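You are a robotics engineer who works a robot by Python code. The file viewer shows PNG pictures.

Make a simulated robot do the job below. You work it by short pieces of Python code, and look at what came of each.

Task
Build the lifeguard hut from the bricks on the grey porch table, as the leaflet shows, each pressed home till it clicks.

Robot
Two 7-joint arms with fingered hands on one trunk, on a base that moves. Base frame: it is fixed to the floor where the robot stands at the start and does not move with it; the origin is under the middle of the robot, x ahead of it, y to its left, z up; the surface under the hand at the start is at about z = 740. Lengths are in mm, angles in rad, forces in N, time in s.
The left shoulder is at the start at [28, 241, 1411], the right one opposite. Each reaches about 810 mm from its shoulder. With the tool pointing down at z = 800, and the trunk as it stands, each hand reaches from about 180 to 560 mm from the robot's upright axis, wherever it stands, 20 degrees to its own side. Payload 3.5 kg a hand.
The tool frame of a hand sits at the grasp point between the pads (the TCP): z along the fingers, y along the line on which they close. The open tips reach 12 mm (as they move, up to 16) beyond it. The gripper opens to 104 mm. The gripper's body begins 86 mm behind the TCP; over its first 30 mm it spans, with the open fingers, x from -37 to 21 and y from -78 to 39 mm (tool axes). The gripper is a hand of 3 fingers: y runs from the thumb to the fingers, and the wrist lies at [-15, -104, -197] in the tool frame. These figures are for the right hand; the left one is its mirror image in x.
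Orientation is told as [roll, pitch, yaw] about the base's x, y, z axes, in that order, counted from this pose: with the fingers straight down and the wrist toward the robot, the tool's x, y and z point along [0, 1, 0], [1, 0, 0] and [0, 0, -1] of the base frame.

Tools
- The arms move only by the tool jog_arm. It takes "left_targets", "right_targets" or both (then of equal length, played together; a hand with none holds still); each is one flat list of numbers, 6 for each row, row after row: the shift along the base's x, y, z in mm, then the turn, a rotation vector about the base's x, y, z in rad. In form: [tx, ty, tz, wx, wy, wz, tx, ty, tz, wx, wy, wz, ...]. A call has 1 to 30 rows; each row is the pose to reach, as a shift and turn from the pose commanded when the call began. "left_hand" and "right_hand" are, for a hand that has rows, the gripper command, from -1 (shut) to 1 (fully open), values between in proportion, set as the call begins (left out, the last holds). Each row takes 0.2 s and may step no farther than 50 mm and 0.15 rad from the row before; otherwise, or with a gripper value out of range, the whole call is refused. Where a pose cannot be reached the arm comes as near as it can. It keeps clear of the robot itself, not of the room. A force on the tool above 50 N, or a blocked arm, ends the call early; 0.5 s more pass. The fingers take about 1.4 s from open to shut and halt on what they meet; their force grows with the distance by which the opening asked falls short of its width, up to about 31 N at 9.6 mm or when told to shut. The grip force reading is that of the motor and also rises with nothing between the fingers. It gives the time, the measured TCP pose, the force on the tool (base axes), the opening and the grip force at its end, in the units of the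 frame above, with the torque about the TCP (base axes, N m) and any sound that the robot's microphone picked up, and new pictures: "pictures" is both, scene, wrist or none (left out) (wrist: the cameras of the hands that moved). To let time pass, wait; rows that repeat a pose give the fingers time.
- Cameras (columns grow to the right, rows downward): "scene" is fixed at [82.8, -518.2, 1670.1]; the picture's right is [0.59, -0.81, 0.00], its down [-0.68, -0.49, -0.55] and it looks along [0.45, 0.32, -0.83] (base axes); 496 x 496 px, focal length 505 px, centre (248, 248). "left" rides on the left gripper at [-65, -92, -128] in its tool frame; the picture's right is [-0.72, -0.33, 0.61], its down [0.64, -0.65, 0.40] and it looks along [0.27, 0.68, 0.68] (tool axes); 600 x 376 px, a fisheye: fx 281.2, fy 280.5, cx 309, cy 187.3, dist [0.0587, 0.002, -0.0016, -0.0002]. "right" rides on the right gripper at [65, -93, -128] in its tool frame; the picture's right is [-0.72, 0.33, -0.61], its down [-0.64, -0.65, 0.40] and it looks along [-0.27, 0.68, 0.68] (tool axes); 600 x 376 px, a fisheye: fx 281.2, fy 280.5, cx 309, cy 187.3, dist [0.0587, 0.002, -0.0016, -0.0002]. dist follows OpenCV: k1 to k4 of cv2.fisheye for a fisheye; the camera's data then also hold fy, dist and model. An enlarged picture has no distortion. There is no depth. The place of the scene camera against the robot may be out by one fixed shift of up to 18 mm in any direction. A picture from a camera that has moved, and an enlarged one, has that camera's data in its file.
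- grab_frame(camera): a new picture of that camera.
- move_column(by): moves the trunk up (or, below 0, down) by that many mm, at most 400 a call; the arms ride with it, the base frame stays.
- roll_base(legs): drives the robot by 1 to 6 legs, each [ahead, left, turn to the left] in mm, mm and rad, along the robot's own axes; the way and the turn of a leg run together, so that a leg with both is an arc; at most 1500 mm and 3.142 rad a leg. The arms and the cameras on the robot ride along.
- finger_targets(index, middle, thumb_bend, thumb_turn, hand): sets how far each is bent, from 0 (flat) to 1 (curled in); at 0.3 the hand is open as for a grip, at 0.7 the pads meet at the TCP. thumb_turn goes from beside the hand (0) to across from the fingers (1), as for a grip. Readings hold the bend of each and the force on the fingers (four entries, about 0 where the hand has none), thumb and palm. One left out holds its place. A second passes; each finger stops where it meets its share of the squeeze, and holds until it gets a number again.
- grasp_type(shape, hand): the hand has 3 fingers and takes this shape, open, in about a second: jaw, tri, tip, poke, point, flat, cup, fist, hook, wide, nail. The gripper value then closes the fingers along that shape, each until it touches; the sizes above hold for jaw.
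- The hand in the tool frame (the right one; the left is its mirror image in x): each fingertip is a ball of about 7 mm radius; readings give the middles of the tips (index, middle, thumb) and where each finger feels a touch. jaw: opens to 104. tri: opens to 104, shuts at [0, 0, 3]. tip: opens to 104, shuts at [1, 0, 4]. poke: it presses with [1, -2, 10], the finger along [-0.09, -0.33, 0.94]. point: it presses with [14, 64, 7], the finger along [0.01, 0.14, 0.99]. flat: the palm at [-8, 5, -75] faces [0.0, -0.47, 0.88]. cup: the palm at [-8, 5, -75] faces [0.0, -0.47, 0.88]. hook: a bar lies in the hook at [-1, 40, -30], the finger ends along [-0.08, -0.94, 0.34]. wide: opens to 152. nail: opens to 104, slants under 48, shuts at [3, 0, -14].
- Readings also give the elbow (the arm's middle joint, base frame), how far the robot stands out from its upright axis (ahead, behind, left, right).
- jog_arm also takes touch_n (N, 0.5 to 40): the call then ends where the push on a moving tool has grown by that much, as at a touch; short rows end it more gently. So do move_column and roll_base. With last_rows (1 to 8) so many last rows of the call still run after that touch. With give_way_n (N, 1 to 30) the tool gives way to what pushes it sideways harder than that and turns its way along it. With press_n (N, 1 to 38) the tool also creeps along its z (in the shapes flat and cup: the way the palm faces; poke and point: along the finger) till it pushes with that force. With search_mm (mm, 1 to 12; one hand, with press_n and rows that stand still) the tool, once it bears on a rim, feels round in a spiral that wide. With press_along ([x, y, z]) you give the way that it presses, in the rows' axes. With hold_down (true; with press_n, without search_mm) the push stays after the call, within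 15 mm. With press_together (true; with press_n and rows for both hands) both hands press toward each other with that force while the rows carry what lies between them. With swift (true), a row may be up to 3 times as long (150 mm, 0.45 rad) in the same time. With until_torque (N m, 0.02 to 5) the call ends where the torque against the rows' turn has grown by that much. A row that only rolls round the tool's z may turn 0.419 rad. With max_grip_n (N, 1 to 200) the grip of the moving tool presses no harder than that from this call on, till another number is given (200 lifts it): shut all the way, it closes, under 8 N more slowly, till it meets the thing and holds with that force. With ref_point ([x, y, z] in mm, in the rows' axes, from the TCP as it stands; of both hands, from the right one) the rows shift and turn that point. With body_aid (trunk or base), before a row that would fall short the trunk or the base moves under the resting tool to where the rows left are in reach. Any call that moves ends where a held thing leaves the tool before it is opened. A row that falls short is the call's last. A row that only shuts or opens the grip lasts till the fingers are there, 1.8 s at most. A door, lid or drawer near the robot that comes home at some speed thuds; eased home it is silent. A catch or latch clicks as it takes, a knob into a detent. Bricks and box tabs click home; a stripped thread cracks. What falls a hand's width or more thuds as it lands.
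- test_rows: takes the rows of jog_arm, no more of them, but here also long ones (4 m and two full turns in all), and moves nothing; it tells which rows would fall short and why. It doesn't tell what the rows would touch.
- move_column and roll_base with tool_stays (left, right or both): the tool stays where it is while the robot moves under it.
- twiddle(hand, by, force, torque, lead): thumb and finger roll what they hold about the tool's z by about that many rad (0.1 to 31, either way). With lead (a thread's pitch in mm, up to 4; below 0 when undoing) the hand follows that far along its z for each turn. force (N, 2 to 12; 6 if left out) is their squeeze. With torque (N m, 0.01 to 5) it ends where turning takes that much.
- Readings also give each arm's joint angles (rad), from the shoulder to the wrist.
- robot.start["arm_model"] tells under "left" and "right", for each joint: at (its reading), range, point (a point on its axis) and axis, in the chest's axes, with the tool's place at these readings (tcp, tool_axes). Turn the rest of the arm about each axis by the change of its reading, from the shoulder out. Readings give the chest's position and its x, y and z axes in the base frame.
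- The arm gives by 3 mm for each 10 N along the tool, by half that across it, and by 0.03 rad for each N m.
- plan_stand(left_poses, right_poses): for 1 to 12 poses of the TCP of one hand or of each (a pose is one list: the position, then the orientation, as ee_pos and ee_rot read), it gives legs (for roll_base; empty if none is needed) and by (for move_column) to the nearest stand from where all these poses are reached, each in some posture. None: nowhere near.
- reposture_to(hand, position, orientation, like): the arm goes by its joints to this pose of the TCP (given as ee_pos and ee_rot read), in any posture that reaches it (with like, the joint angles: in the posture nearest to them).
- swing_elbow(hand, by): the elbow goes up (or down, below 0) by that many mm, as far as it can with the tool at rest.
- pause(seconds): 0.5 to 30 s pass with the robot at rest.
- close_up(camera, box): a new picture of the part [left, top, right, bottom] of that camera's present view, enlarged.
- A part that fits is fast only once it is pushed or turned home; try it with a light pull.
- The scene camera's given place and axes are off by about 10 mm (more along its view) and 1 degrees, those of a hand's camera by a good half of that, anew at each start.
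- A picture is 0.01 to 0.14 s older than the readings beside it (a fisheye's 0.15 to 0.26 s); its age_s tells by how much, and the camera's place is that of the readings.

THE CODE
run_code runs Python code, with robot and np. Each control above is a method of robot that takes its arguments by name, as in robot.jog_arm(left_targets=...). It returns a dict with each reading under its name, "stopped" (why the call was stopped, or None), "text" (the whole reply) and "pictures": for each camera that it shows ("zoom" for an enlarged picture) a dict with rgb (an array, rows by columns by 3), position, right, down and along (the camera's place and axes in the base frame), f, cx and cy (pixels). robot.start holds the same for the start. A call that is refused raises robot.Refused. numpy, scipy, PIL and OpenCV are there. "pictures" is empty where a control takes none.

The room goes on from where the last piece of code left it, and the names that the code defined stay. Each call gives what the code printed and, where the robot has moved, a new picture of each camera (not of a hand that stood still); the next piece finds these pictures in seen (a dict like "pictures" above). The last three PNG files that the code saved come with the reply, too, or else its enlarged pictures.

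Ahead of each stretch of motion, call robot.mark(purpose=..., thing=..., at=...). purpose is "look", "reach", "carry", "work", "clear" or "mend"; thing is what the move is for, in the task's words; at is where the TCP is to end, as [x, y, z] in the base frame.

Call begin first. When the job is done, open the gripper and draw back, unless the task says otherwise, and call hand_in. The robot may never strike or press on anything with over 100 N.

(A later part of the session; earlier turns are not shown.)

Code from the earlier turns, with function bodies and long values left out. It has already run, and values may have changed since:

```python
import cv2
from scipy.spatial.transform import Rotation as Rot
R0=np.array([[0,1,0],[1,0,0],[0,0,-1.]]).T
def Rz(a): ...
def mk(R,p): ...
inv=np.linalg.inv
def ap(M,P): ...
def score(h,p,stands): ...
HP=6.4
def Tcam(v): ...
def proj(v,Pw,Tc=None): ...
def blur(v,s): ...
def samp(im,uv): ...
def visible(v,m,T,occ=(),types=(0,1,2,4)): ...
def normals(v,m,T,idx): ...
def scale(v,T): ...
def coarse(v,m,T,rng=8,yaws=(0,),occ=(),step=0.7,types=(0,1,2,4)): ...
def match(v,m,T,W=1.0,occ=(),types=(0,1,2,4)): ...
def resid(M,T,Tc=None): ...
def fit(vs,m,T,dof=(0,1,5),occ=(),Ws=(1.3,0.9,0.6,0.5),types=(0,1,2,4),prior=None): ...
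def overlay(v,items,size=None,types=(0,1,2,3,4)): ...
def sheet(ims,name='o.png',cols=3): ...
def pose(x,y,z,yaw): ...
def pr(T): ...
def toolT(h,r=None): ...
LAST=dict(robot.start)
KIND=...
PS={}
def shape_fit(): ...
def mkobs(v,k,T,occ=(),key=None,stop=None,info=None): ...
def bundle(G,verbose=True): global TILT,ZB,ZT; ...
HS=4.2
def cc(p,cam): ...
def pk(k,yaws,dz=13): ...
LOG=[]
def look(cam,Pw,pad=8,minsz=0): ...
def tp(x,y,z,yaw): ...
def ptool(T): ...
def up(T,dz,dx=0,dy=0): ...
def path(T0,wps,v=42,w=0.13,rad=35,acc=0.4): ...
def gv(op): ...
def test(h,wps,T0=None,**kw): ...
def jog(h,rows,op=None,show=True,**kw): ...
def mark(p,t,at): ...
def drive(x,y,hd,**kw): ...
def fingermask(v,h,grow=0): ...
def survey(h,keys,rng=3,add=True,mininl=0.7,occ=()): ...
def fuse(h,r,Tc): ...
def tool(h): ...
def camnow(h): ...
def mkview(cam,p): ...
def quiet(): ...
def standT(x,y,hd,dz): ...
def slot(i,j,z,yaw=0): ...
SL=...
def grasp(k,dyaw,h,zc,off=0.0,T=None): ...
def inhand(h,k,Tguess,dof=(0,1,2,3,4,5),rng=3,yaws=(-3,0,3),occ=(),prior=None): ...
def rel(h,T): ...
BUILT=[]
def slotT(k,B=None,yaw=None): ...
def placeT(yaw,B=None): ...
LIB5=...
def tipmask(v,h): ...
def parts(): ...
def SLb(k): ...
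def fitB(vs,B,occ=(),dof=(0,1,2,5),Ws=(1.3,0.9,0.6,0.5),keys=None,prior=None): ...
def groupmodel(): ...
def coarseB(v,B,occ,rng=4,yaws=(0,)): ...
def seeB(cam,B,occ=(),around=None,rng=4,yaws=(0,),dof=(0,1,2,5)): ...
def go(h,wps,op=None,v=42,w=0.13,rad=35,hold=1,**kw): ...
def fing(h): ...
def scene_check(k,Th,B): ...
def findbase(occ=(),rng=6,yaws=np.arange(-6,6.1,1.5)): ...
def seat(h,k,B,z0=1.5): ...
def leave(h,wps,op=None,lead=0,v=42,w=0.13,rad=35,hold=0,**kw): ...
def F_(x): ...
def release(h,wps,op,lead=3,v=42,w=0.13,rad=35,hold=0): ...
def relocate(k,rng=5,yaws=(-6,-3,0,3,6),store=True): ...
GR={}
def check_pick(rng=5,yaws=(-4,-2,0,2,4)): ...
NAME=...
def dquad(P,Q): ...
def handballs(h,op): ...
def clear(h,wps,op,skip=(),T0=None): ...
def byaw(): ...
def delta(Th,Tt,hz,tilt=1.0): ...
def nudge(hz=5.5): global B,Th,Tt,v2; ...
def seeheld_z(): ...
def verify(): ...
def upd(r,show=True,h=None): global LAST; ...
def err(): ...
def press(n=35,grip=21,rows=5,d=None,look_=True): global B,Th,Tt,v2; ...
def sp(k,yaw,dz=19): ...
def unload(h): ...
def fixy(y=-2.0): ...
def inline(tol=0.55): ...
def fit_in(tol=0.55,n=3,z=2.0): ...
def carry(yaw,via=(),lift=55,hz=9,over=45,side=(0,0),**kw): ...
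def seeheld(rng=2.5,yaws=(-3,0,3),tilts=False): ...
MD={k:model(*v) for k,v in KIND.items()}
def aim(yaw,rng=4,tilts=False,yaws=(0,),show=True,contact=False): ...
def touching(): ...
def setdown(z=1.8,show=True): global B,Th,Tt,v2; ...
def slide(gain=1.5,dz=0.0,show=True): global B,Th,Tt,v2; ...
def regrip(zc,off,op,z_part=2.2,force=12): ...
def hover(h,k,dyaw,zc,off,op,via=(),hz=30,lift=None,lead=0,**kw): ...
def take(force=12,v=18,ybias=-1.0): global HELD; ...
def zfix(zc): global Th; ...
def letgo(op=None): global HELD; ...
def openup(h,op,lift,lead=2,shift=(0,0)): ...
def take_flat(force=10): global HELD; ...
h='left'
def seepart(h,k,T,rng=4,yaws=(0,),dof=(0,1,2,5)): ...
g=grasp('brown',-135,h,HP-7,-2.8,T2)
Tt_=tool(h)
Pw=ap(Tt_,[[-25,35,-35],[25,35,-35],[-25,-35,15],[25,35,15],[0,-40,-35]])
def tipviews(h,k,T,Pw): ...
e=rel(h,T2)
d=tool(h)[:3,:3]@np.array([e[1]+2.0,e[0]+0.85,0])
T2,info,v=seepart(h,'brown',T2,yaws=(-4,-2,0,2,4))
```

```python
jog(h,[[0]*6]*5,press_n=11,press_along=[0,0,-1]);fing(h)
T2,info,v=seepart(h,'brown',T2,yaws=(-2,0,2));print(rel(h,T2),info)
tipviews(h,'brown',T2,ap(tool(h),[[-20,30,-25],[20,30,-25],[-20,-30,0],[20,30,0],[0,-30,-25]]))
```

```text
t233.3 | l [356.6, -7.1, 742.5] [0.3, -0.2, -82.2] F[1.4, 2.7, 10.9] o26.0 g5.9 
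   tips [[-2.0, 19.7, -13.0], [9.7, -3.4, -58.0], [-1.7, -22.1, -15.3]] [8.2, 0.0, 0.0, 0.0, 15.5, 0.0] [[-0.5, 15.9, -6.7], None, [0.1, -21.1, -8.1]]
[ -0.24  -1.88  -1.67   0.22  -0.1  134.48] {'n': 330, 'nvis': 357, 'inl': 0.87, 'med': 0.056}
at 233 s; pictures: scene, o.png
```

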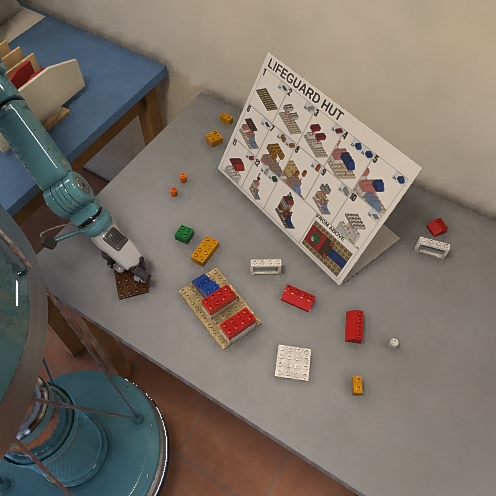

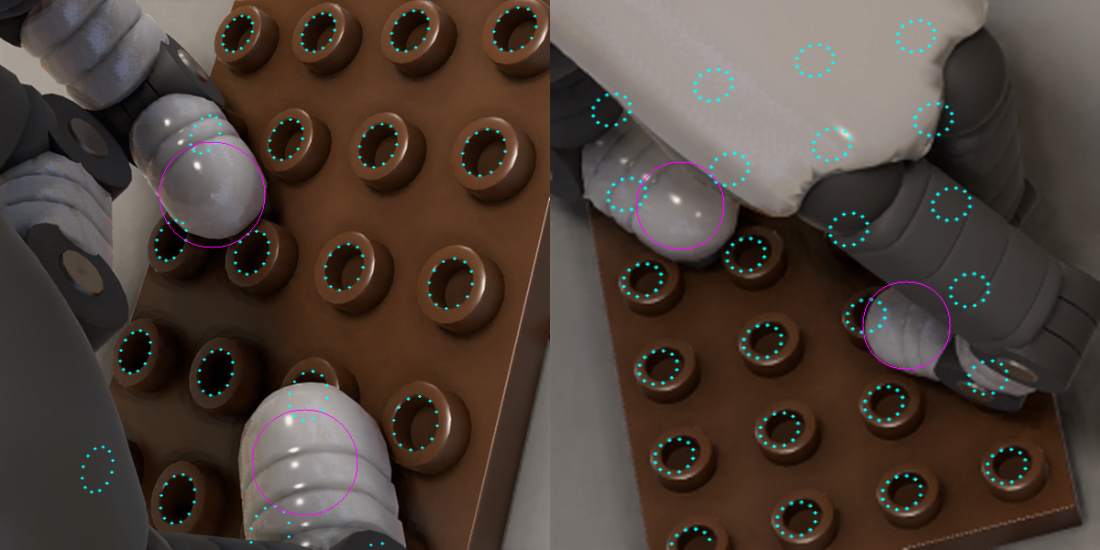

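```python
HELD=dict(k='brown',h=h,X=inv(tool(h))@T2)
mark('carry',NAME['brown'],up(tool(h),14))
jog(h,[[0.2,0.4,z,0,0,0] for z in(3,6,9,13,18,18,18)]);fing(h)
if not LAST['stopped']:
    Th,info,vv=seeheld(tilts=True);print('in hand',rel(h,Th),info,pr(Th));sheet([overlay(vv,[(MD['brown'],Th)],450)])
```

```text
t234.8 | l [353.7, -4.8, 758.0] [0.3, -0.3, -82.2] F[0.7, -0.8, -0.8] o25.3 g6.2 
   tips [[-2.0, 19.7, -13.0], [9.7, -3.4, -58.0], [-1.8, -22.0, -13.9]] [6.4, 0.0, 0.0, 0.0, 6.2, 0.1] [[0.8, 15.5, -7.1], None, [-0.1, -17.5, -6.9]]
in hand [ -0.19  -1.75  -2.26  -0.7    0.01 134.32] {'n': 360, 'nvis': 384, 'inl': 0.86, 'med': 0.049} [352.37  -5.2  754.6   -1.06   0.11  52.13]
at 235 s; pictures: scene, left, o.png
```

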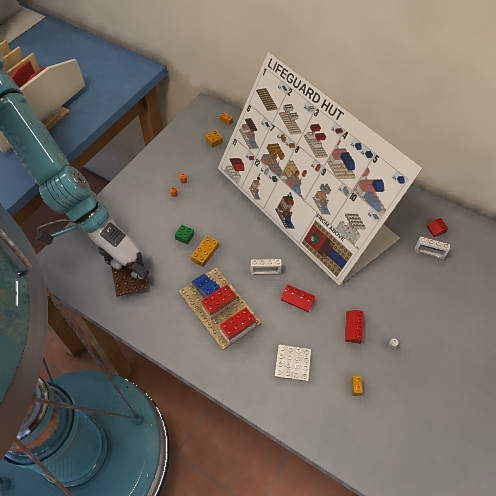

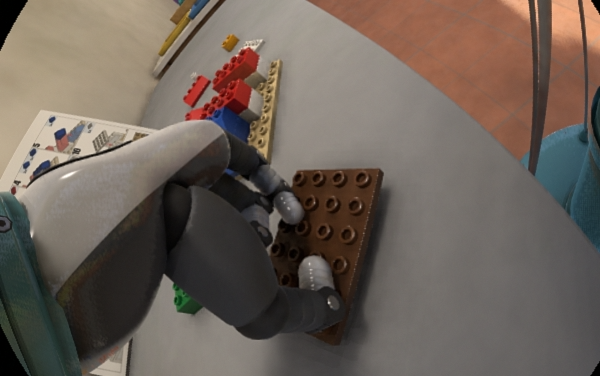

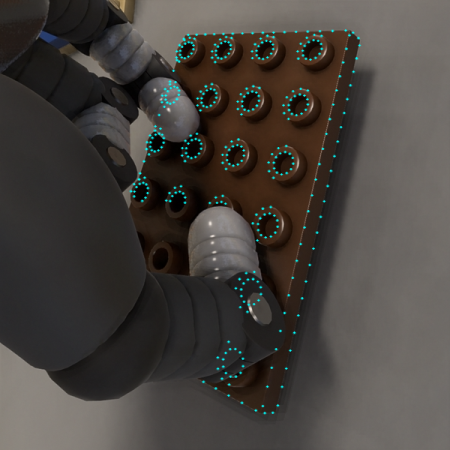

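```python
src=LIB5[LIB5.index('def tipmask'):LIB5.index('def parts')].replace("    th=tips[2];chain(","    th=tips[2]\n    if th[2]<-8:\n        chain([th,th+[0,-18,-8],[th[0],-46,-50],[-6*sx,-33,-85]],[9,10.5,15,21]);chain([tips[0],tips[0]+[0,18,-14]],[7.5,8]);return mask\n    chain(")
exec(src)
if carry(-45,lift=58,hz=9,over=26,side=(-1.5,0),v=28,w=0.08):
    fing(h);B,Th,Tt,v2=aim(HELD['yaw'],rng=5,tilts=True)
```

```text
[ 399.8  -235.28  787.23   -0.48    0.51  -61.92] every row is in reach {'red2': -4.6, 'red1': -3.1, 'bslope2': 12.9, 'white2': 14.6}
t237.9 | l [402.0, -239.6, 795.2] [-0.3, 0.5, -62.2] F[0.8, -1.0, -0.1] o24.7 g6.0 
   at [ 401.74 -239.35  794.79   -0.38    0.5   -62.11] miss [ 2.4  -2.63 -1.45  0.04 -0.09 -0.19]
   tips [[-2.0, 19.7, -13.0], [9.7, -3.4, -58.0], [-1.8, -22.0, -13.9]] [6.1, 0.0, 0.0, 0.0, 6.1, 0.1] [[-0.5, 15.0, -7.4], None, [0.3, -17.4, -7.6]]
held 0.97 [ -0.26  -1.51  -2.4   -1.55  -0.91 133.96] base 0.89 [ 408.26 -204.62  739.86   72.35] 
  off [ 1.71 -4.7   7.74]  deg [ 0.65 -1.19 -0.52]
at 238 s; pictures: scene, left, o.png
```

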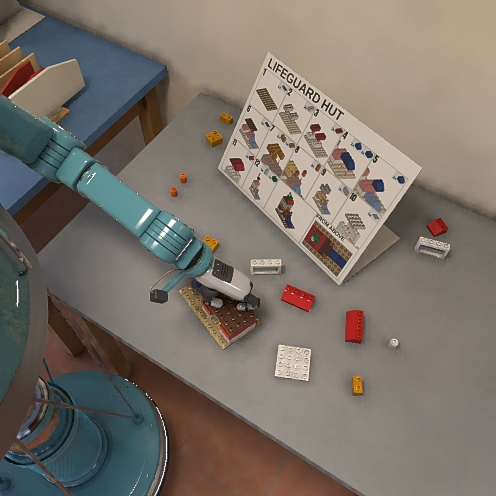

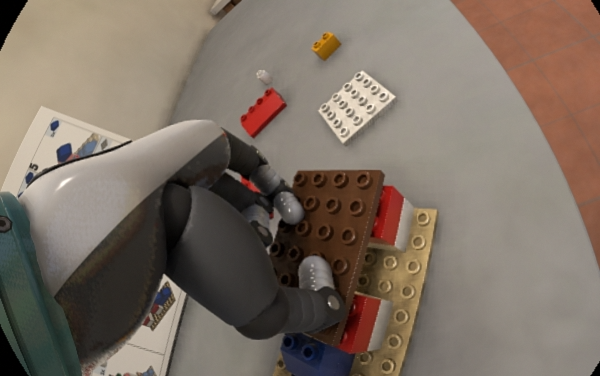

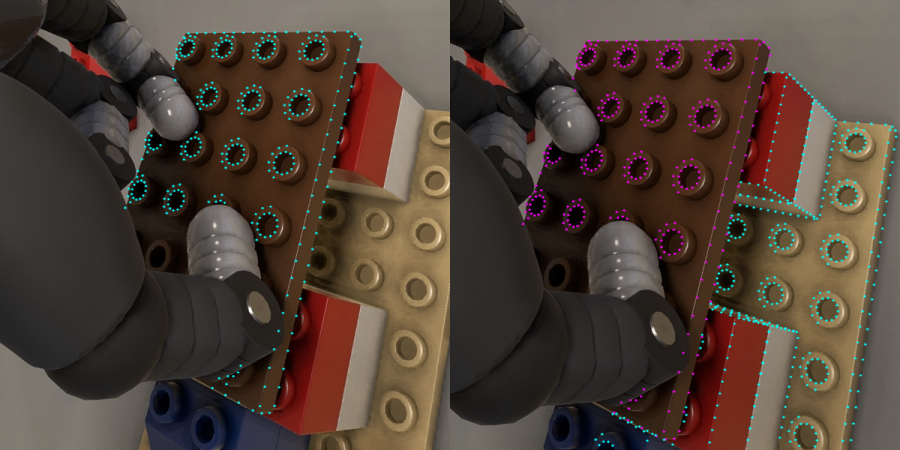

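```python
nudge(5.8)
if err()[0]<2.5: setdown(z=2.2)
fing(h)
```

```text
t238.6 | l [399.1, -234.6, 793.1] [-1.9, 0.8, -61.7] F[0.1, -0.7, -1.1] o24.7 g6.5 
held 0.96 [ -0.38  -1.56  -2.25  -1.5   -1.   133.97] base 0.86 [ 408.29 -204.72  739.85   72.4 ] 
  off [-1.59  0.65  6.79]  deg [ 0.25  0.38 -0.06]
t239.7 | l [401.2, -235.1, 790.2] [-1.8, 0.3, -61.6] F[-1.0, 0.3, 3.1] o25.1 g6.2 
held 0.96 [ -0.38  -1.57  -2.17  -1.32  -1.25 133.96] base 0.89 [ 407.77 -204.31  740.     72.43] 
  off [ 0.76 -0.12  4.  ] raw [ 0.76 -0.12  4.  ] deg [ 0.14  0.21 -0.05]
  worst stud, lowest, highest [0.81 3.85 4.15]
   tips [[-2.0, 19.7, -13.0], [9.7, -3.4, -58.0], [-1.2, -22.3, -14.6]] [6.8, 0.0, 0.0, 0.1, 6.6, 0.0] [[0.0, 14.8, -6.6], None, [-0.2, -17.5, -7.4]]
at 240 s; pictures: scene, left, o.png
```

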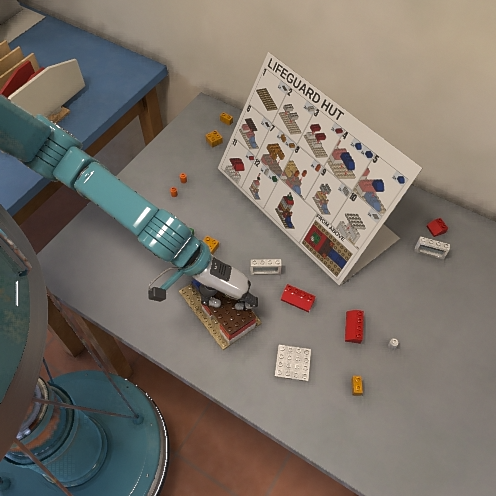

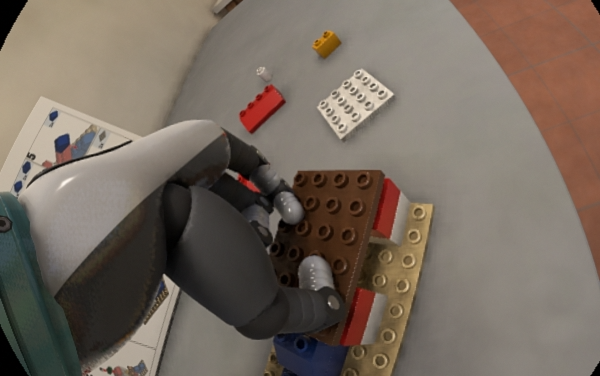

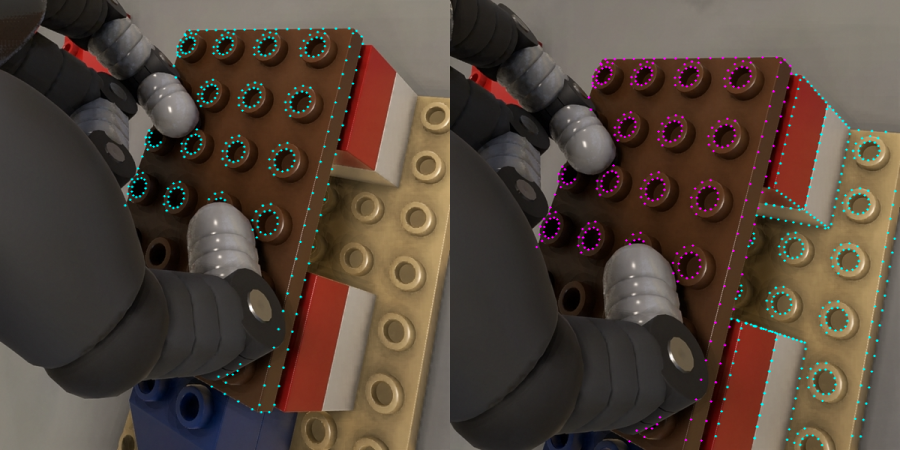

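```python
slide(1.4,dz=-0.5,show=False);fing(h)
vs,Ts,Bs=scene_check('brown',Th,PS['base']);quiet()
```

```text
t240.4 | l [401.5, -236.3, 791.8] [-1.8, 0.2, -61.5] F[1.6, 0.5, 5.0] o25.2 g6.3 
held 0.95 [ -0.36  -1.75  -2.09  -1.49  -1.25 133.73] base 0.88 [ 409.13 -205.82  740.05   72.31] 
  off [-0.06  0.04  3.58] raw [-0.06  0.04  3.58] deg [-0.01 -0.11 -0.07]
  worst stud, lowest, highest [0.13 3.52 3.64]
   tips [[-2.0, 19.7, -13.0], [9.7, -3.4, -58.0], [-1.2, -22.3, -14.6]] [7.5, 0.0, 0.0, 0.0, 7.4, 0.0] [[-1.4, 14.6, -7.6], None, [-0.2, -17.3, -7.5]]
scene: part [ 398.46 -236.29  788.43   -0.1    -0.03   72.2 ] 0.69 base [ 408.32 -205.73  740.19    0.      0.     72.22] {'base': [354, 487], 'white1': [28, 28], 'white2': [57, 58], 'red1': [18, 26], 'red2': [54, 58], 'blue22': [6, 14], 'bslope1': [26, 94], 'bslope2': [20, 86]} part on base [-0.11  0.06  3.44 -0.1  -0.03 -0.02]
at 240 s; pictures: scene, o.png
```

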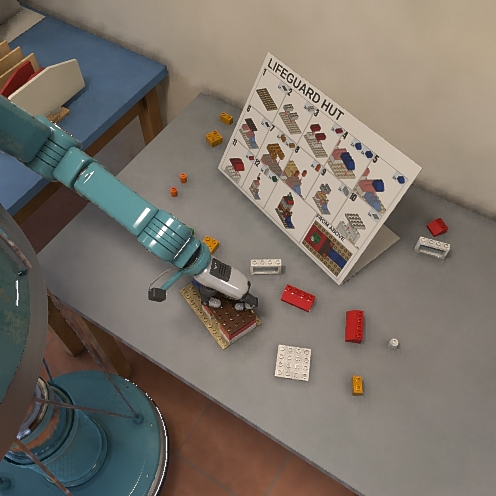

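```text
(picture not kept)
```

```python
r=jog(h,[[0]*6]*7,press_n=37,press_along=[0,0,-1]);fing(h)
seeheld_z();B,Th,Tt,v2=aim(HELD['yaw'],rng=3,yaws=(-1,0,1),tilts=True);print(np.round(err(),2))
```

```text
t242.0 | l [401.3, -235.5, 786.6] [-2.1, -0.5, -61.5] F[0.9, 11.3, 35.5] o27.5 g6.5 
   tips [[-2.0, 19.1, -13.9], [9.7, -3.4, -58.0], [-2.4, -22.6, -14.8]] [26.1, 0.1, 0.0, 0.0, 37.8, 0.1] [[-0.6, 23.6, -8.7], None, [-1.4, -23.5, -9.5]]
held 0.96 [ -0.81  -1.89  -0.87  -1.84  -0.71 133.63] base 0.89 [ 408.48 -205.57  740.37   72.22] 
  off [ 0.05 -0.1   1.18]  deg [-1.37 -0.35 -0.04]
[0.15 0.03 2.33]
at 242 s; pictures: scene, left, o.png
```

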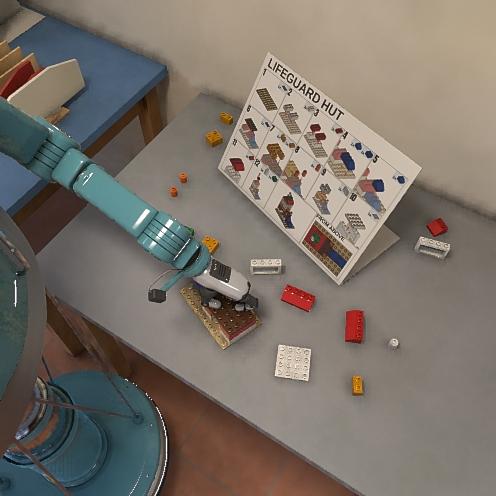

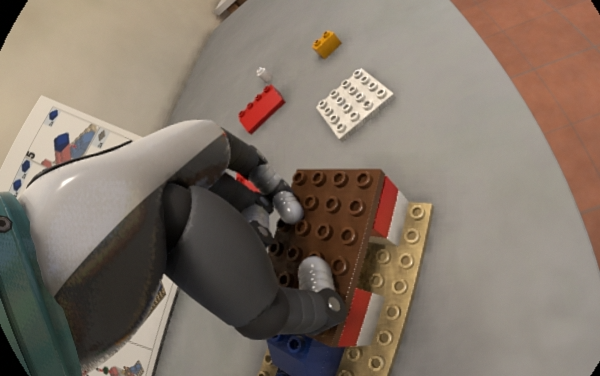

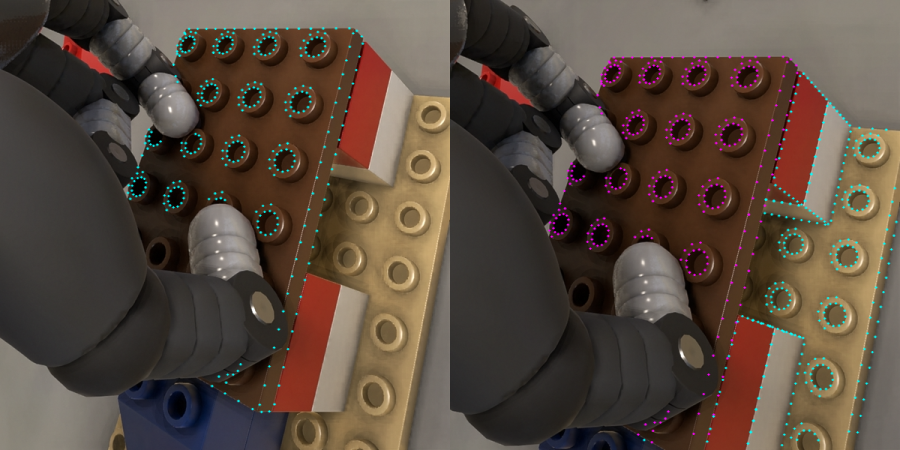

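```python
jog(h,[unload(h)+[0,0,1,0,0,0]]);c=tool(h)
jog(h,[[0]*6]*2+[[0,0,4,0,0,0],[0,0,9,0,0,0]],op=34)
Tp=B@SL['brown']@pose(-33,0,1.5,0);g=grasp('brown',-135,h,HP+HS-5.5,-2.0,Tp)@mk(np.eye(3),[0,1.5,0]);print(ptool(g))
mark('work',NAME['brown'],g)
go(h,[up(g,5)],op=14,v=12,hold=2)
r=jog(h,[[0]*6]*8,press_n=37,press_along=[0,0,-1]);fing(h)
B,inl,v2=seeB(h,PS['base'],[(MD['brown'],PS['base']@SL['brown'])],rng=3);print(pr(B));Th,v=seat(h,'brown',B)
sheet([overlay(v,[(MD['brown'],Th)],500)])
```

```text
t242.7 | l [400.0, -231.7, 788.9] [-1.8, 0.1, -61.6] F[0.7, -0.7, 0.9] o25.0 g5.3 
t244.6 | l [399.2, -232.5, 796.8] [-1.9, 0.3, -61.6] F[-0.4, -0.9, -0.3] o34.7 g0.0 
[ 391.1  -267.89  791.77    0.      0.    -62.78]
t246.2 | l [390.3, -269.0, 795.8] [0.5, -0.3, -62.6] F[0.2, -0.2, -0.3] o13.7 g0.1 
   at [ 389.1  -269.25  796.05    0.37   -0.29  -62.57] miss [-2.   -1.36 -0.72 -0.08 -0.46  0.21]
t248.3 | l [389.1, -273.0, 784.4] [-0.3, -0.6, -62.9] F[-1.1, 10.1, 38.8] o14.4 g0.0 
   tips [[-3.4, 14.0, -13.2], [9.0, -3.5, -46.5], [-2.3, -12.8, -17.2]] [0.6, 0.0, 0.0, 0.1, 39.4, 0.1] [[0.6, 8.8, -7.3], None, [-3.8, -12.0, -11.7]]
[ 408.07 -203.65  740.7     0.      0.     72.3 ]
seat brown left [-0.    0.    0.38 -0.56 -0.21  0.  ] 0.9
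at 248 s; pictures: scene, left, o.png
```

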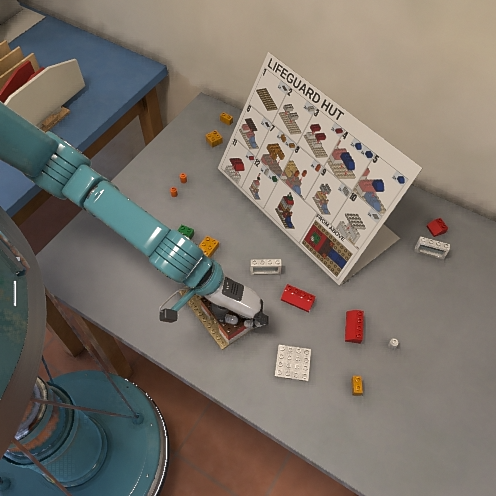

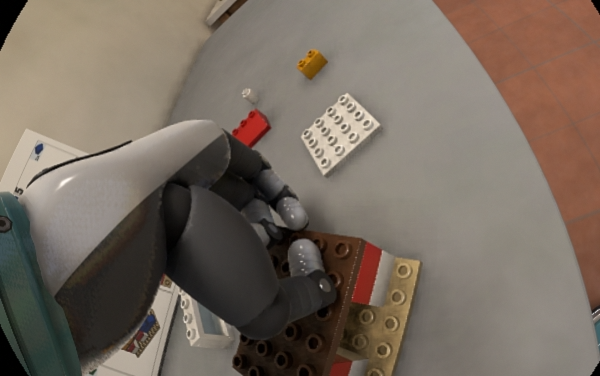

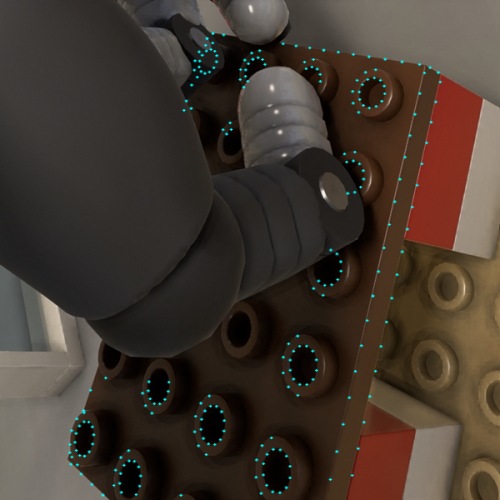

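```python
def thumbpress(k,xy,n=37,yaw=None,contact=(-3,-10.5,-8.5),op=14):
    h=GR['h'];u=unload(h);c=tool(h);Tp=B@SL[k];P=ap(Tp,[xy[0],xy[1],MD[k]['h']+HS])
    R=Rz(np.radians(ptool(c)[5] if yaw is None else yaw))@R0;g=mk(R,P-R@np.array(contact))
    mark('work',NAME[k],g)
    rows=np.r_[[u*0.6],path(c,[up(c,12),up(g,8),up(g,4)],v=14,rad=6)+u];jog(h,rows,op=op)
    r=jog(h,[[0]*6]*8,press_n=n,press_along=[0,0,-1]);fing(h);return 'click' in str(r.get('heard'))
ok=thumbpress('brown',(8,-24));print(ok)
B,inl,v2=seeB(h,PS['base'],[(MD['brown'],PS['base']@SL['brown'])],rng=4);print(pr(B));Th,v=seat(h,'brown',B)
sheet([overlay(v,[(MD['brown'],Th)],500)])
```

```text
t250.4 | l [431.3, -237.4, 790.6] [0.7, 0.6, -62.7] F[0.7, -0.9, -0.4] o15.8 g0.1 
t252.5 | l [431.6, -240.3, 781.8] [0.5, -0.2, -62.6] F[-1.1, 7.2, 36.5] o13.5 g1.7 [('heard', 'click, pop, click')]
   tips [[-3.8, 11.6, -16.2], [9.7, -3.7, -55.6], [-1.5, -10.6, -21.1]] [7.8, 0.1, 0.0, 0.0, 29.5, 0.1] [[-6.8, 11.4, -9.9], None, [2.8, -11.3, -14.7]]
True
[ 408.12 -201.54  739.59    0.      0.     72.85]
seat brown left [ 0.    0.    2.25  1.4  -0.16  0.  ] 0.35
at 253 s; pictures: scene, left, o.png
```

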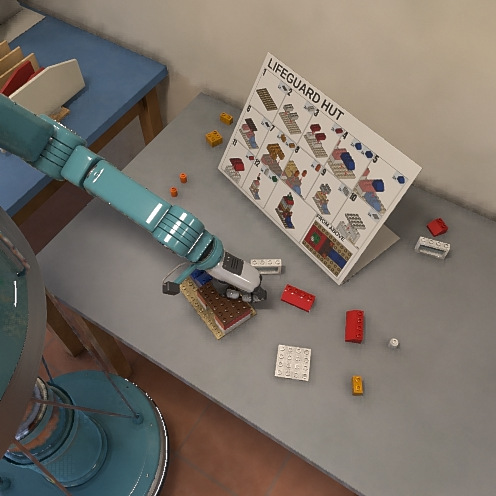

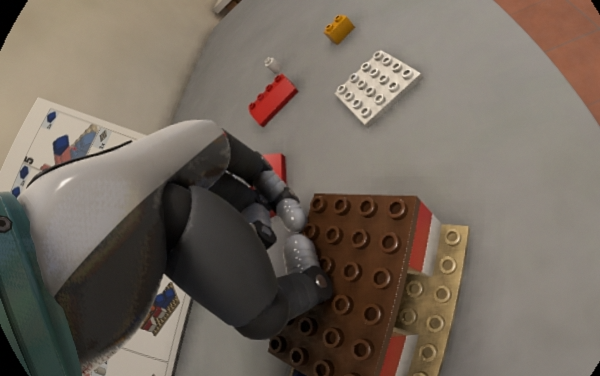

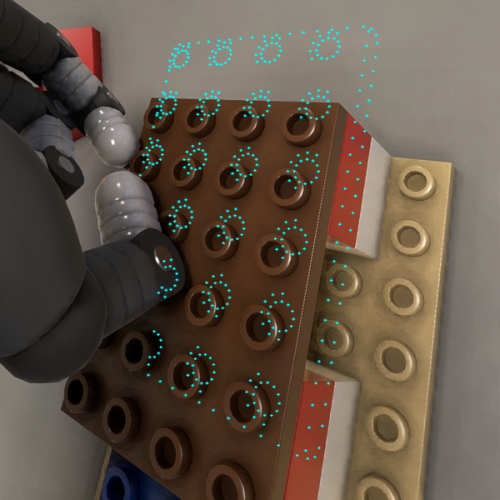

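```python
if 'brown' not in BUILT: BUILT.append('brown')
HELD=None
vv=findbase(rng=20,yaws=np.arange(-6,6.1,2))
vv=findbase(rng=2,yaws=(0,))
B,inl,v2=seeB(h,PS['base'],rng=3,dof=range(6));print(pr(B),inl)
for k in('brown','red2','white2','red1'): seat('scene',k,PS['base']);seat('left',k,B)
print(LOG[-2].get('heard'),LOG[-2]['left_wrist_force'])
vz=look('scene',np.concatenate([ap(PS['base']@SLb(k),MD[k]['box']) for k in parts()]),pad=2)
sheet([cv2.resize(vz['rgb'],(750,750),interpolation=cv2.INTER_CUBIC),overlay(v2,[(MD[q],B@SLb(q)) for q in parts()],750)])
```

```text
scene base [ 414.22 -200.64  740.19    0.      0.     72.18] {'base': [307, 499], 'white1': [15, 28], 'white2': [27, 58], 'red1': [15, 26], 'red2': [27, 58], 'blue22': [8, 15], 'bslope1': [36, 94], 'bslope2': [32, 86], 'brown': [345, 518]}
scene base [ 414.21 -200.61  740.19    0.      0.     72.17] {'base': [299, 499], 'white1': [17, 28], 'white2': [28, 58], 'red1': [14, 26], 'red2': [27, 58], 'blue22': [6, 15], 'bslope1': [35, 94], 'bslope2': [39, 86], 'brown': [336, 518]}
[ 415.02 -199.91  740.27    0.1    -0.08   72.17] {'base': [160, 242], 'white1': [13, 29], 'white2': [4, 29], 'red1': [11, 26], 'red2': [3, 26], 'blue22': [5, 5], 'bslope2': [35, 70], 'brown': [283, 399]}
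seat brown scene [-0.    0.    0.02  0.03 -0.44  0.  ] 0.69
seat brown left [-0.   -0.   -0.01 -0.01  0.01  0.  ] 0.73
seat red2 scene [-0.   -0.   -0.07 -0.14 -0.74 -0.  ] 0.71
seat red2 left [ -0.13   0.43 -11.65   8.99   0.55  -0.  ] 0.28
seat white2 scene [-0.03  0.02 -3.34  2.08  2.45 -0.  ] 0.38
seat white2 left [-0.01 -0.03 -2.28  1.8   0.5   0.01] 0.29
seat red1 scene [ -0.12   0.15 -10.29   5.22   3.62   0.15] 0.67
Traceback (most recent call last):
  File "code109", line 7, in <module>
    for k in('brown','red2','white2','red1'): seat('scene',k,PS['base']);seat('left',k,B)
                                                                         ~~~~^^^^^^^^^^^^
  File "code41", line 9, in seat
    T2,info,_=fit([v],MD[k],B@SL[k]@pose(0,0,z,0),dof=(2,3,4) if KIND[k][0]!='round' else (2,),occ=occ)
              ~~~^^^^^^^^^^^^^^^^^^^^^^^^^^^^^^^^^^^^^^^^^^^^^^^^^^^^^^^^^^^^^^^^^^^^^^^^^^^^^^^^^^^^^^
ValueError: need at least one array to concatenate
at 253 s; pictures: 769_zoom.png, 770_zoom.png, 771_zoom.png
```

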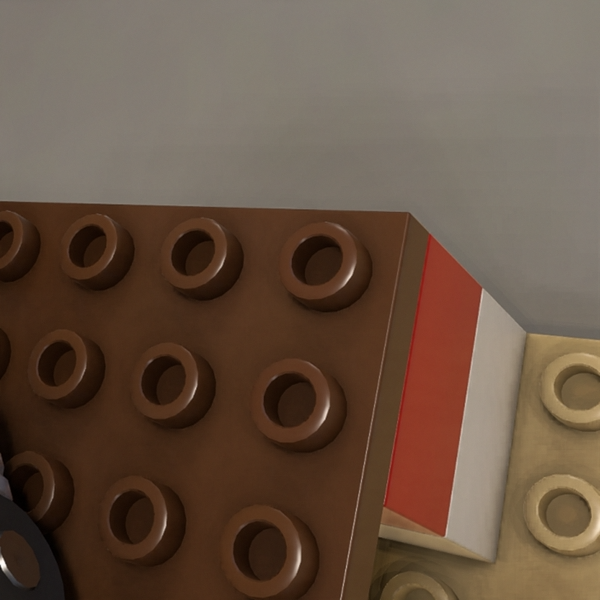

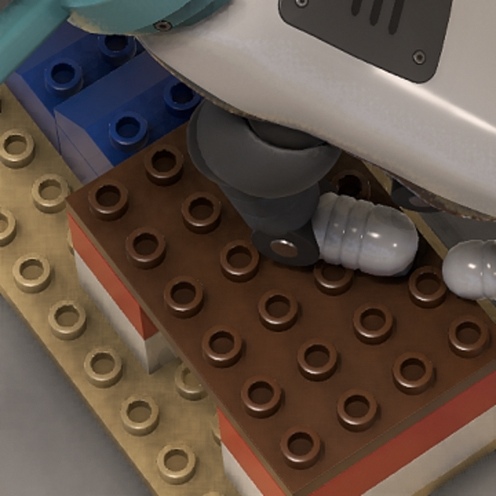

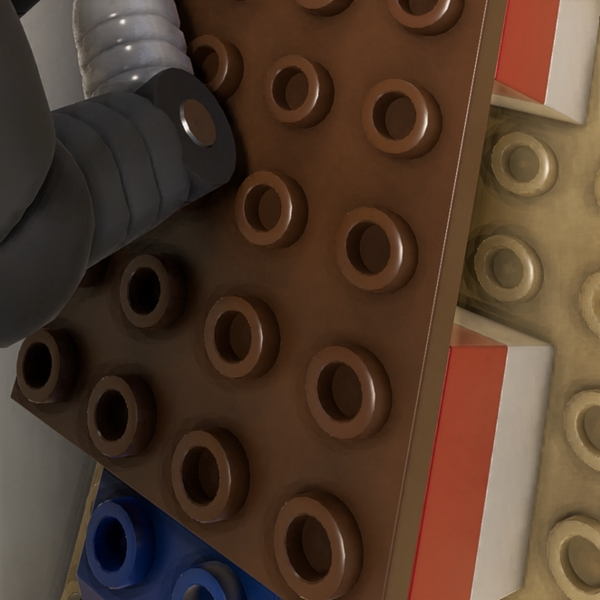

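```python
q=lambda i: sum(a for a,b in i.values())/max(1,sum(b for a,b in i.values()))
def findbase(occ=(),rng=4,yaws=(-2,-1,0,1,2),wide=False):
    Bc,inl,vv=seeB('scene',PS['base'],occ,rng=rng,yaws=yaws,dof=(0,1,5))
    if q(inl)<0.8 or wide:
        B0=Bc
        for di,dj in((16,0),(-16,0),(0,16),(0,-16)):
            B2,i2,v2_=seeB('scene',B0@pose(di,dj,0,0),occ,rng=1.5,yaws=(0,),dof=(0,1,5))
            if q(i2)>q(inl): Bc,inl,vv=B2,i2,v2_
    PS['base']=Bc;print('scene base',pr(Bc)[[0,1,5]],round(q(inl),2),{k:round(a/max(b,1),2) for k,(a,b) in inl.items()});return vv
vv=findbase(wide=True)
B,inl,v2=seeB(h,PS['base'],rng=3,dof=range(6));print(pr(B),inl)
seat('scene','brown',PS['base']);seat('left','brown',B)
sheet([overlay(vv,[(MD[q_],PS['base']@SLb(q_)) for q_ in parts()],600),overlay(v2,[(MD[q_],B@SLb(q_)) for q_ in parts()],600)])
```

```text
scene base [ 419.15 -185.32   72.19] 0.71 {'base': 0.68, 'white1': 0.96, 'white2': 0.98, 'red1': 0.88, 'red2': 0.9, 'blue22': 0.79, 'bslope1': 0.35, 'bslope2': 0.59, 'brown': 0.75}
[ 419.93 -184.6   740.32    0.08   -0.13   72.24] {'base': [174, 197], 'white1': [28, 29], 'white2': [25, 29], 'red1': [19, 20], 'red2': [23, 26], 'bslope2': [25, 44], 'brown': [376, 385]}
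seat brown scene [-0.   -0.    0.03  0.08 -0.33 -0.  ] 0.8
seat brown left [-0.    0.    0.   -0.04 -0.06 -0.  ] 0.98
at 253 s; pictures: o.png
```

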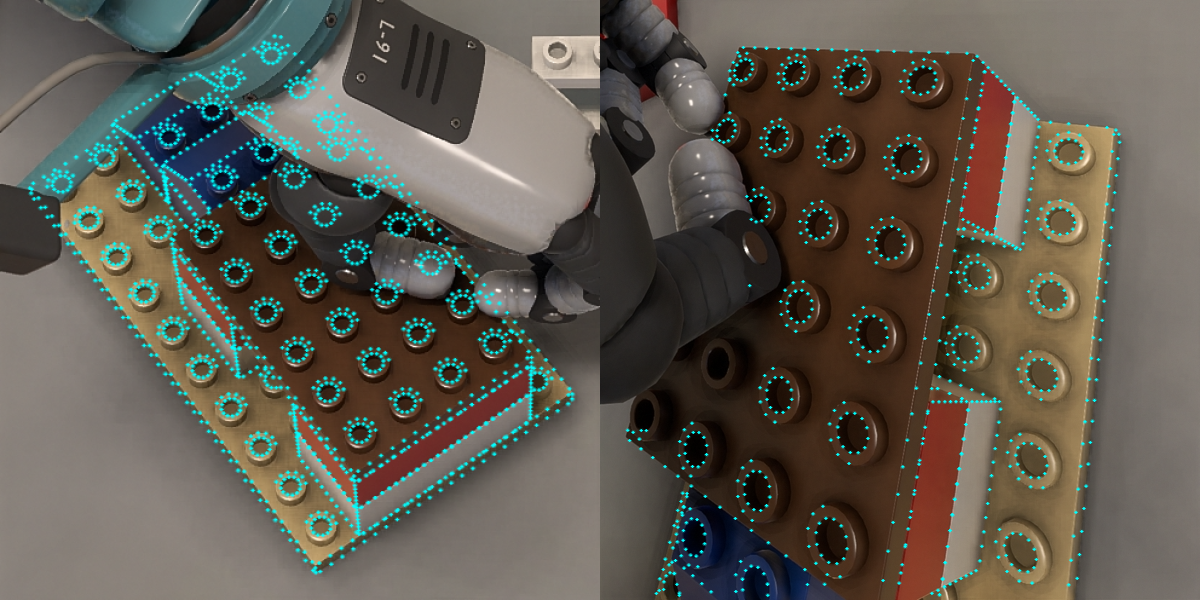

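```python
u=unload(h);mark('clear',NAME['brown'],up(tool(h),35))
jog(h,[u*0.5,u,u+[0,0,6,0,0,0],u+[0,0,18,0,0,0],u+[0,0,34,0,0,0],u+[0,0,42,0,0,0]],op=18);fing(h)
vv=findbase(rng=4);relocate('yel24',6)
B,inl,v2=seeB(h,PS['base'],rng=3,dof=range(6));print(pr(B),inl)
seat('left','brown',B)
opts={'y12a':pk('yel12a',[-10,0],19),'y12b':pk('yel12b',[-57.5],19),'p_y':[sp('yel12a',0,45)],'p_y2':[sp('yel12b',0,45)],'y24':pk('yel24',[-86],19),'p_24':[sp('yel24',-90,45)]}
st=[(24,6,-52,-125),(24,6,-52,-160),(24,6,-52,-190),(30,6,-60,-160),(30,-60,-60,-125),(30,-100,-52,-125),(30,20,-60,-145)]
for k,v in opts.items(): print(k,[np.round(score('left',p,st),2).tolist() for p in v])
quiet()
```

```text
t254.2 | l [432.9, -235.0, 823.6] [0.7, 0.6, -62.6] F[-1.2, 0.0, 0.2] o19.1 g0.0 
   tips [[-2.2, 16.4, -13.0], [8.7, -4.0, -48.4], [-1.6, -17.3, -14.3]] [0.0, 0.0, 0.1, 0.1, 0.0, 0.1] None
scene base [ 419.16 -185.31   72.15] 0.81 {'base': 0.78, 'white1': 1.0, 'white2': 0.93, 'red1': 0.96, 'red2': 0.95, 'blue22': 0.93, 'bslope1': 0.6, 'bslope2': 0.67, 'brown': 0.86}
scene yel24 [-5.55 -2.69 -6.15] 0.44
[ 419.66 -184.79  740.61    0.07   -0.13   72.19] {'base': [221, 249], 'white1': [28, 28], 'white2': [27, 28], 'red1': [19, 26], 'red2': [24, 26], 'blue22': [4, 5], 'bslope2': [52, 70], 'brown': [480, 498]}
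seat brown left [-0.   -0.    0.02 -0.08 -0.08  0.  ] 0.97
y12a [[-1.0, 0.29, 0.67, 0.61, -1.0, -1.0, 0.47], [-1.0, 0.44, 0.73, 0.69, -1.0, -1.0, 0.57]]
y12b [[-1.0, -1.0, -1.0, -1.0, 0.53, 0.48, -1.0]]
p_y [[0.43, 0.34, 0.27, 0.33, 0.36, 0.35, 0.36]]
p_y2 [[0.4, 0.32, 0.26, 0.32, 0.29, 0.28, 0.34]]
y24 [[0.84, 0.69, 0.58, 0.61, 0.71, 0.75, 0.68]]
p_24 [[0.78, 0.65, 0.56, 0.52, 0.48, 0.49, 0.61]]
at 254 s; pictures: scene, left, o.png
```

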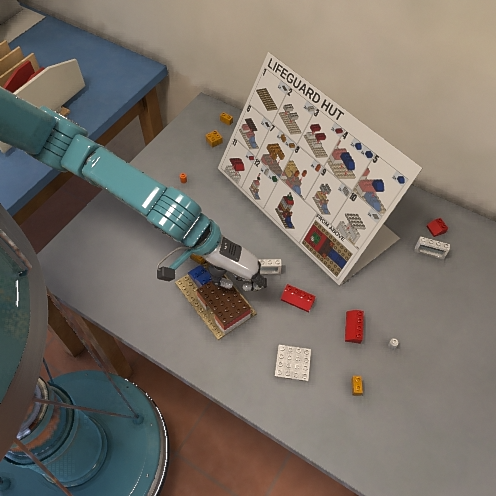

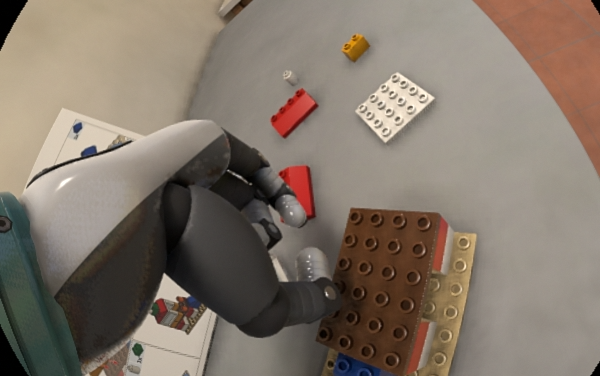

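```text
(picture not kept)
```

```python
mark('reach',NAME['yel12a'],grasp('yel12a',-90,h,19,0.5))
via=tp(600,60,850,-25);c=tool(h)
go(h,[up(c,20),via],op=60,hold=0,rad=15)
upd(robot.grasp_type(shape='jaw',hand='left'),h='left')
upd(robot.move_column(by=-55,tool_stays='left'),h='left')
vv=findbase(rng=2);relocate('yel24',6)
for dy in(-90,-96): print(dy,clear(h,[tp(720,125,830,-12),up(grasp('yel12a',dy,h,19,0.5),58),grasp('yel12a',dy,h,19,0.5)],40,skip=['yel12a']))
if hover(h,'yel12a',-94,19.0,0.5,36,via=[tp(720,130,830,-12)]): check_pick()
```

```text
t256.9 | l [600.4, 61.6, 849.0] [-0.3, -0.1, -25.3] F[-0.4, -0.2, 0.6] o59.9 g0.1 
   at [600.05  61.53 849.03  -0.33  -0.1  -25.22] miss [ 0.05  1.53 -0.97 -0.34  0.05 -0.22]
t257.8 | l [600.4, 61.3, 849.1] [-0.2, -0.1, -25.3] F[-0.1, -0.8, -0.1] o96.0 g0.0 
t259.4 | l [600.3, 61.5, 848.8] [-0.2, -0.1, -25.3] F[0.2, 0.9, -0.3] o96.6 g0.0 
scene base [ 419.15 -185.31   72.16] 0.9 {'base': 0.91, 'white1': 1.0, 'white2': 0.93, 'red1': 0.96, 'red2': 0.93, 'blue22': 0.93, 'bslope1': 0.66, 'bslope2': 0.78, 'brown': 0.94}
scene yel24 [ 2.33  3.52 -4.82] 0.95
-90 {'yel22': 16.4, 'leaflet': 24.2, 'or1': 68.2, 'or2': 72.9}
-96 {'yel22': 17.8, 'leaflet': 35.3, 'or1': 68.2, 'or2': 72.9}
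[849.17 109.38 759.62   0.    -0.06  -3.68] every row is in reach {'yel22': 18.8, 'leaflet': 31.6, 'or1': 68.7, 'or2': 73.0}
t264.2 | l [852.7, 108.5, 790.1] [0.1, 0.1, -3.7] F[-0.3, -0.1, -0.4] o35.9 g0.1 
   miss [ 3.3  -0.34  1.09]
hand yel12a [-0.72  3.75  0.26  0.46] {'n': 79, 'nvis': 79, 'inl': 0.99, 'med': 0.034}
scene yel12a [0.1  0.03 0.02] 0.74
at 264 s; pictures: scene, right, left, o.png
```

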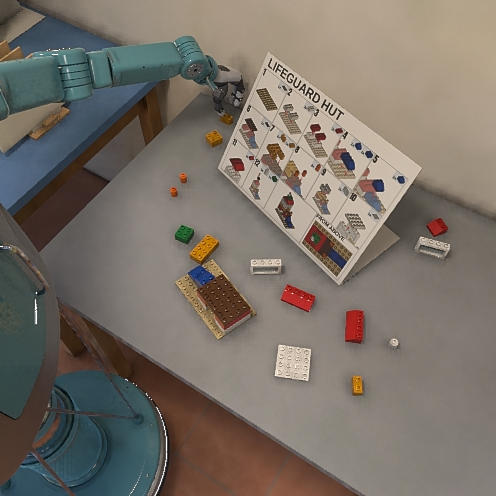

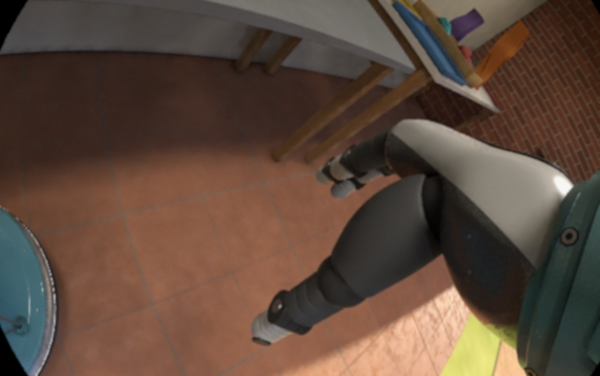

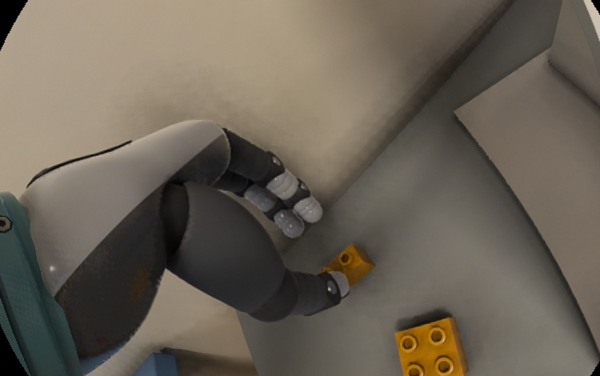

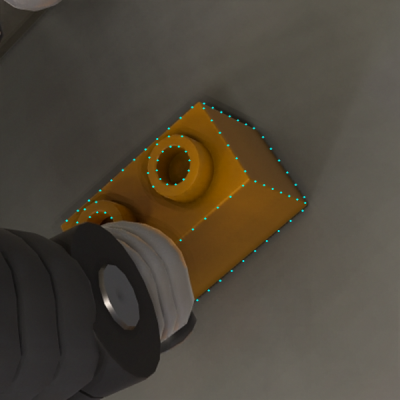

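```python
GR['dyaw']=-90
vv,Th=take(force=10)
if vv is not None:
    ZC=tool(h)[2,3]-PS['yel12a'][2,3]
    if carry(0,via=[tp(720,135,835,-10),tp(600,60,850,-15)],lift=50,hz=9,over=36):
        fing(h);B,Th,Tt,v2=aim(HELD['yaw'],rng=5)
```

```text
t265.6 | l [849.3, 110.6, 760.0] [-0.1, -0.5, 0.9] F[-0.1, -0.1, 0.4] o35.9 g0.0 
   z by picture 740.78
   last correction [ 1.11  0.54 -0.27] 0.93
t267.1 | l [849.1, 110.6, 760.3] [-0.1, -0.5, 0.9] F[-0.3, -0.1, 0.8] o8.7 g9.9 
   tips [[-6.3, 10.1, 5.6], [10.8, 11.5, 3.7], [-0.5, -16.2, 2.7]] [4.5, 1.2, 0.0, 0.0, 5.9, 0.0] [[-5.0, 5.1, 4.3], [11.3, 5.8, 3.5], [0.3, -9.9, 3.3]]
in hand [ -2.5    1.64 -19.7   -0.2    0.22  88.99] {'n': 69, 'nvis': 69, 'inl': 1.0, 'med': 0.04} z over table 19.6
[ 434.16 -225.51  811.07    0.22    0.2   -16.83] every row is in reach {'brown': 4.8, 'red2': 11.2, 'red1': 11.2, 'leaflet': 26.6}
t271.2 | l [433.7, -224.8, 819.4] [-0.1, 0.5, -17.0] F[-0.4, -0.2, -0.3] o7.9 g9.7 
   at [ 432.49 -224.55  819.51   -0.15    0.4   -16.88] miss [-1.66  0.96 -0.57 -0.3   0.3  -0.04]
   tips [[-6.3, 10.1, 5.6], [10.2, 11.0, 4.4], [0.0, -14.3, 3.1]] [7.7, 3.2, 0.0, 0.0, 10.9, 0.1] [[-6.3, 5.3, 4.7], [11.7, 5.6, 4.0], [0.4, -9.8, 3.3]]
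held 0.97 [ -1.6    2.44 -20.91   1.34  -0.36  86.24] base 0.92 [ 420.28 -184.88  740.57   72.07] 
  off [-1.75  0.96  6.84]  deg [ 0.74  1.57 -2.71]
at 271 s; pictures: scene, left, o.png
```

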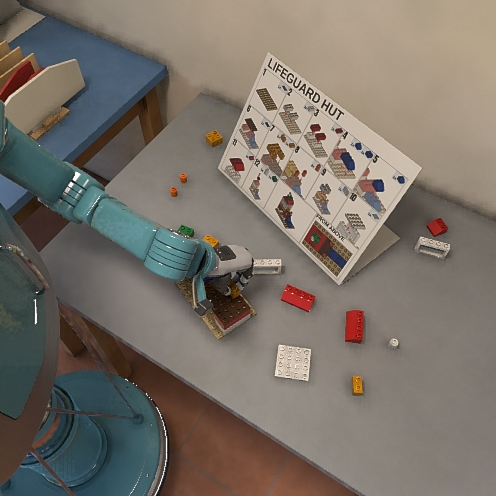

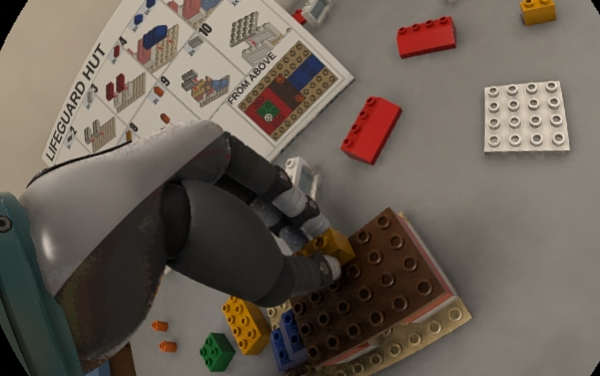

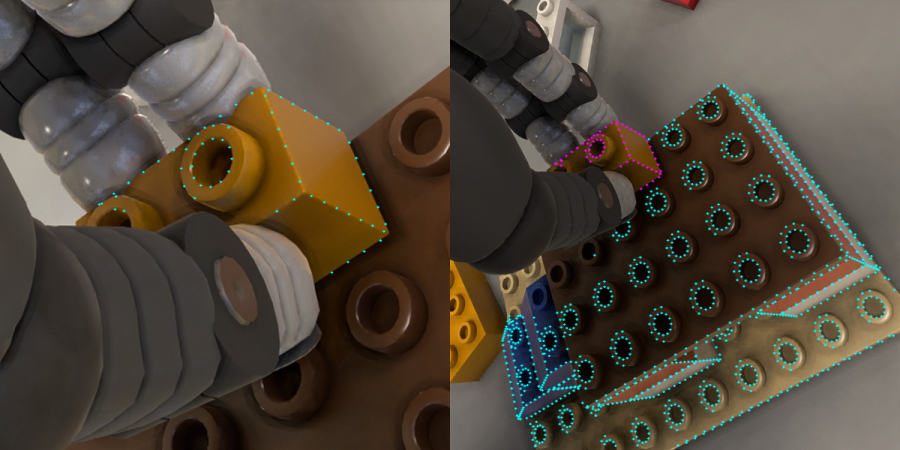

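```python
def stereo(show=False):
    """refine the held part with the scene camera as a second view, both tied to the model"""
    global Th
    h,k=HELD['h'],HELD['k'];rd=KIND[k][0]=='round'
    Bs,inl,_=seeB('scene',PS['base'],[(MD[k],Th)],rng=2.5,yaws=(-.7,0,.7),dof=(0,1,5))
    if q(inl)<0.45: print('   scene sees too little of the model',round(q(inl),2));return
    vs=look('scene',ap(Bs@inv(B)@Th,MD[k]['box']),pad=6,minsz=60);vs['Tg']=B@inv(Bs)@vs['Tg']
    vh=look(h,ap(Th,MD[k]['box']),pad=10,minsz=60);vh['mask']=tipmask(vh,h)
    occ=[(MD[p],B@SLb(p)) for p in BUILT if (B@SLb(p))[2,3]+MD[p]['h']>Th[2,3]+3]
    r_=Tcam(vh)[:3,3]-Th[:3,3];r_/=r_[2];best=None
    for dz in(-2,-1,0,1,2):
        T0=Th.copy();T0[:3,3]+=r_*dz;T2,info,Ms=fit([vh,vs],MD[k],T0,dof=(0,1,2,3,4) if rd else range(6),prior=np.array([0,0,0,2,2,0]),Ws=(0.8,0.6,0.5),types=(0,1,2,3,4),occ=occ)
        n=[int((abs(resid(M,T2)/M['w']/M['sc'])<0.2).sum()) for M in Ms]
        if best is None or sum(n)>sum(best[1]): best=(T2,n,[M['nvis'] for M in Ms])
    T2,n,nv=best;print('   stereo',n,nv,'off',np.round(T2[:3,3]-Tt[:3,3],2),np.round(np.degrees(Rot.from_matrix(T2[:3,:3]@Tt[:3,:3].T).as_rotvec()),2),'in hand z',rel(h,T2)[2])
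    if show: sheet([overlay(vh,[(MD[k],T2)],450),overlay(vs,[(MD[k],T2)],450)])
    if len(n)>1 and n[1]>=max(14,0.3*nv[1]): Th=T2;HELD['X']=inv(tool(h))@Th;return True
stereo(True)
```

```text
stereo [59, 73] [65, 111] off [-2.29  0.88  7.62] [ 1.11  1.37 -2.26] in hand z -20.12
at 271 s; pictures: o.png
```

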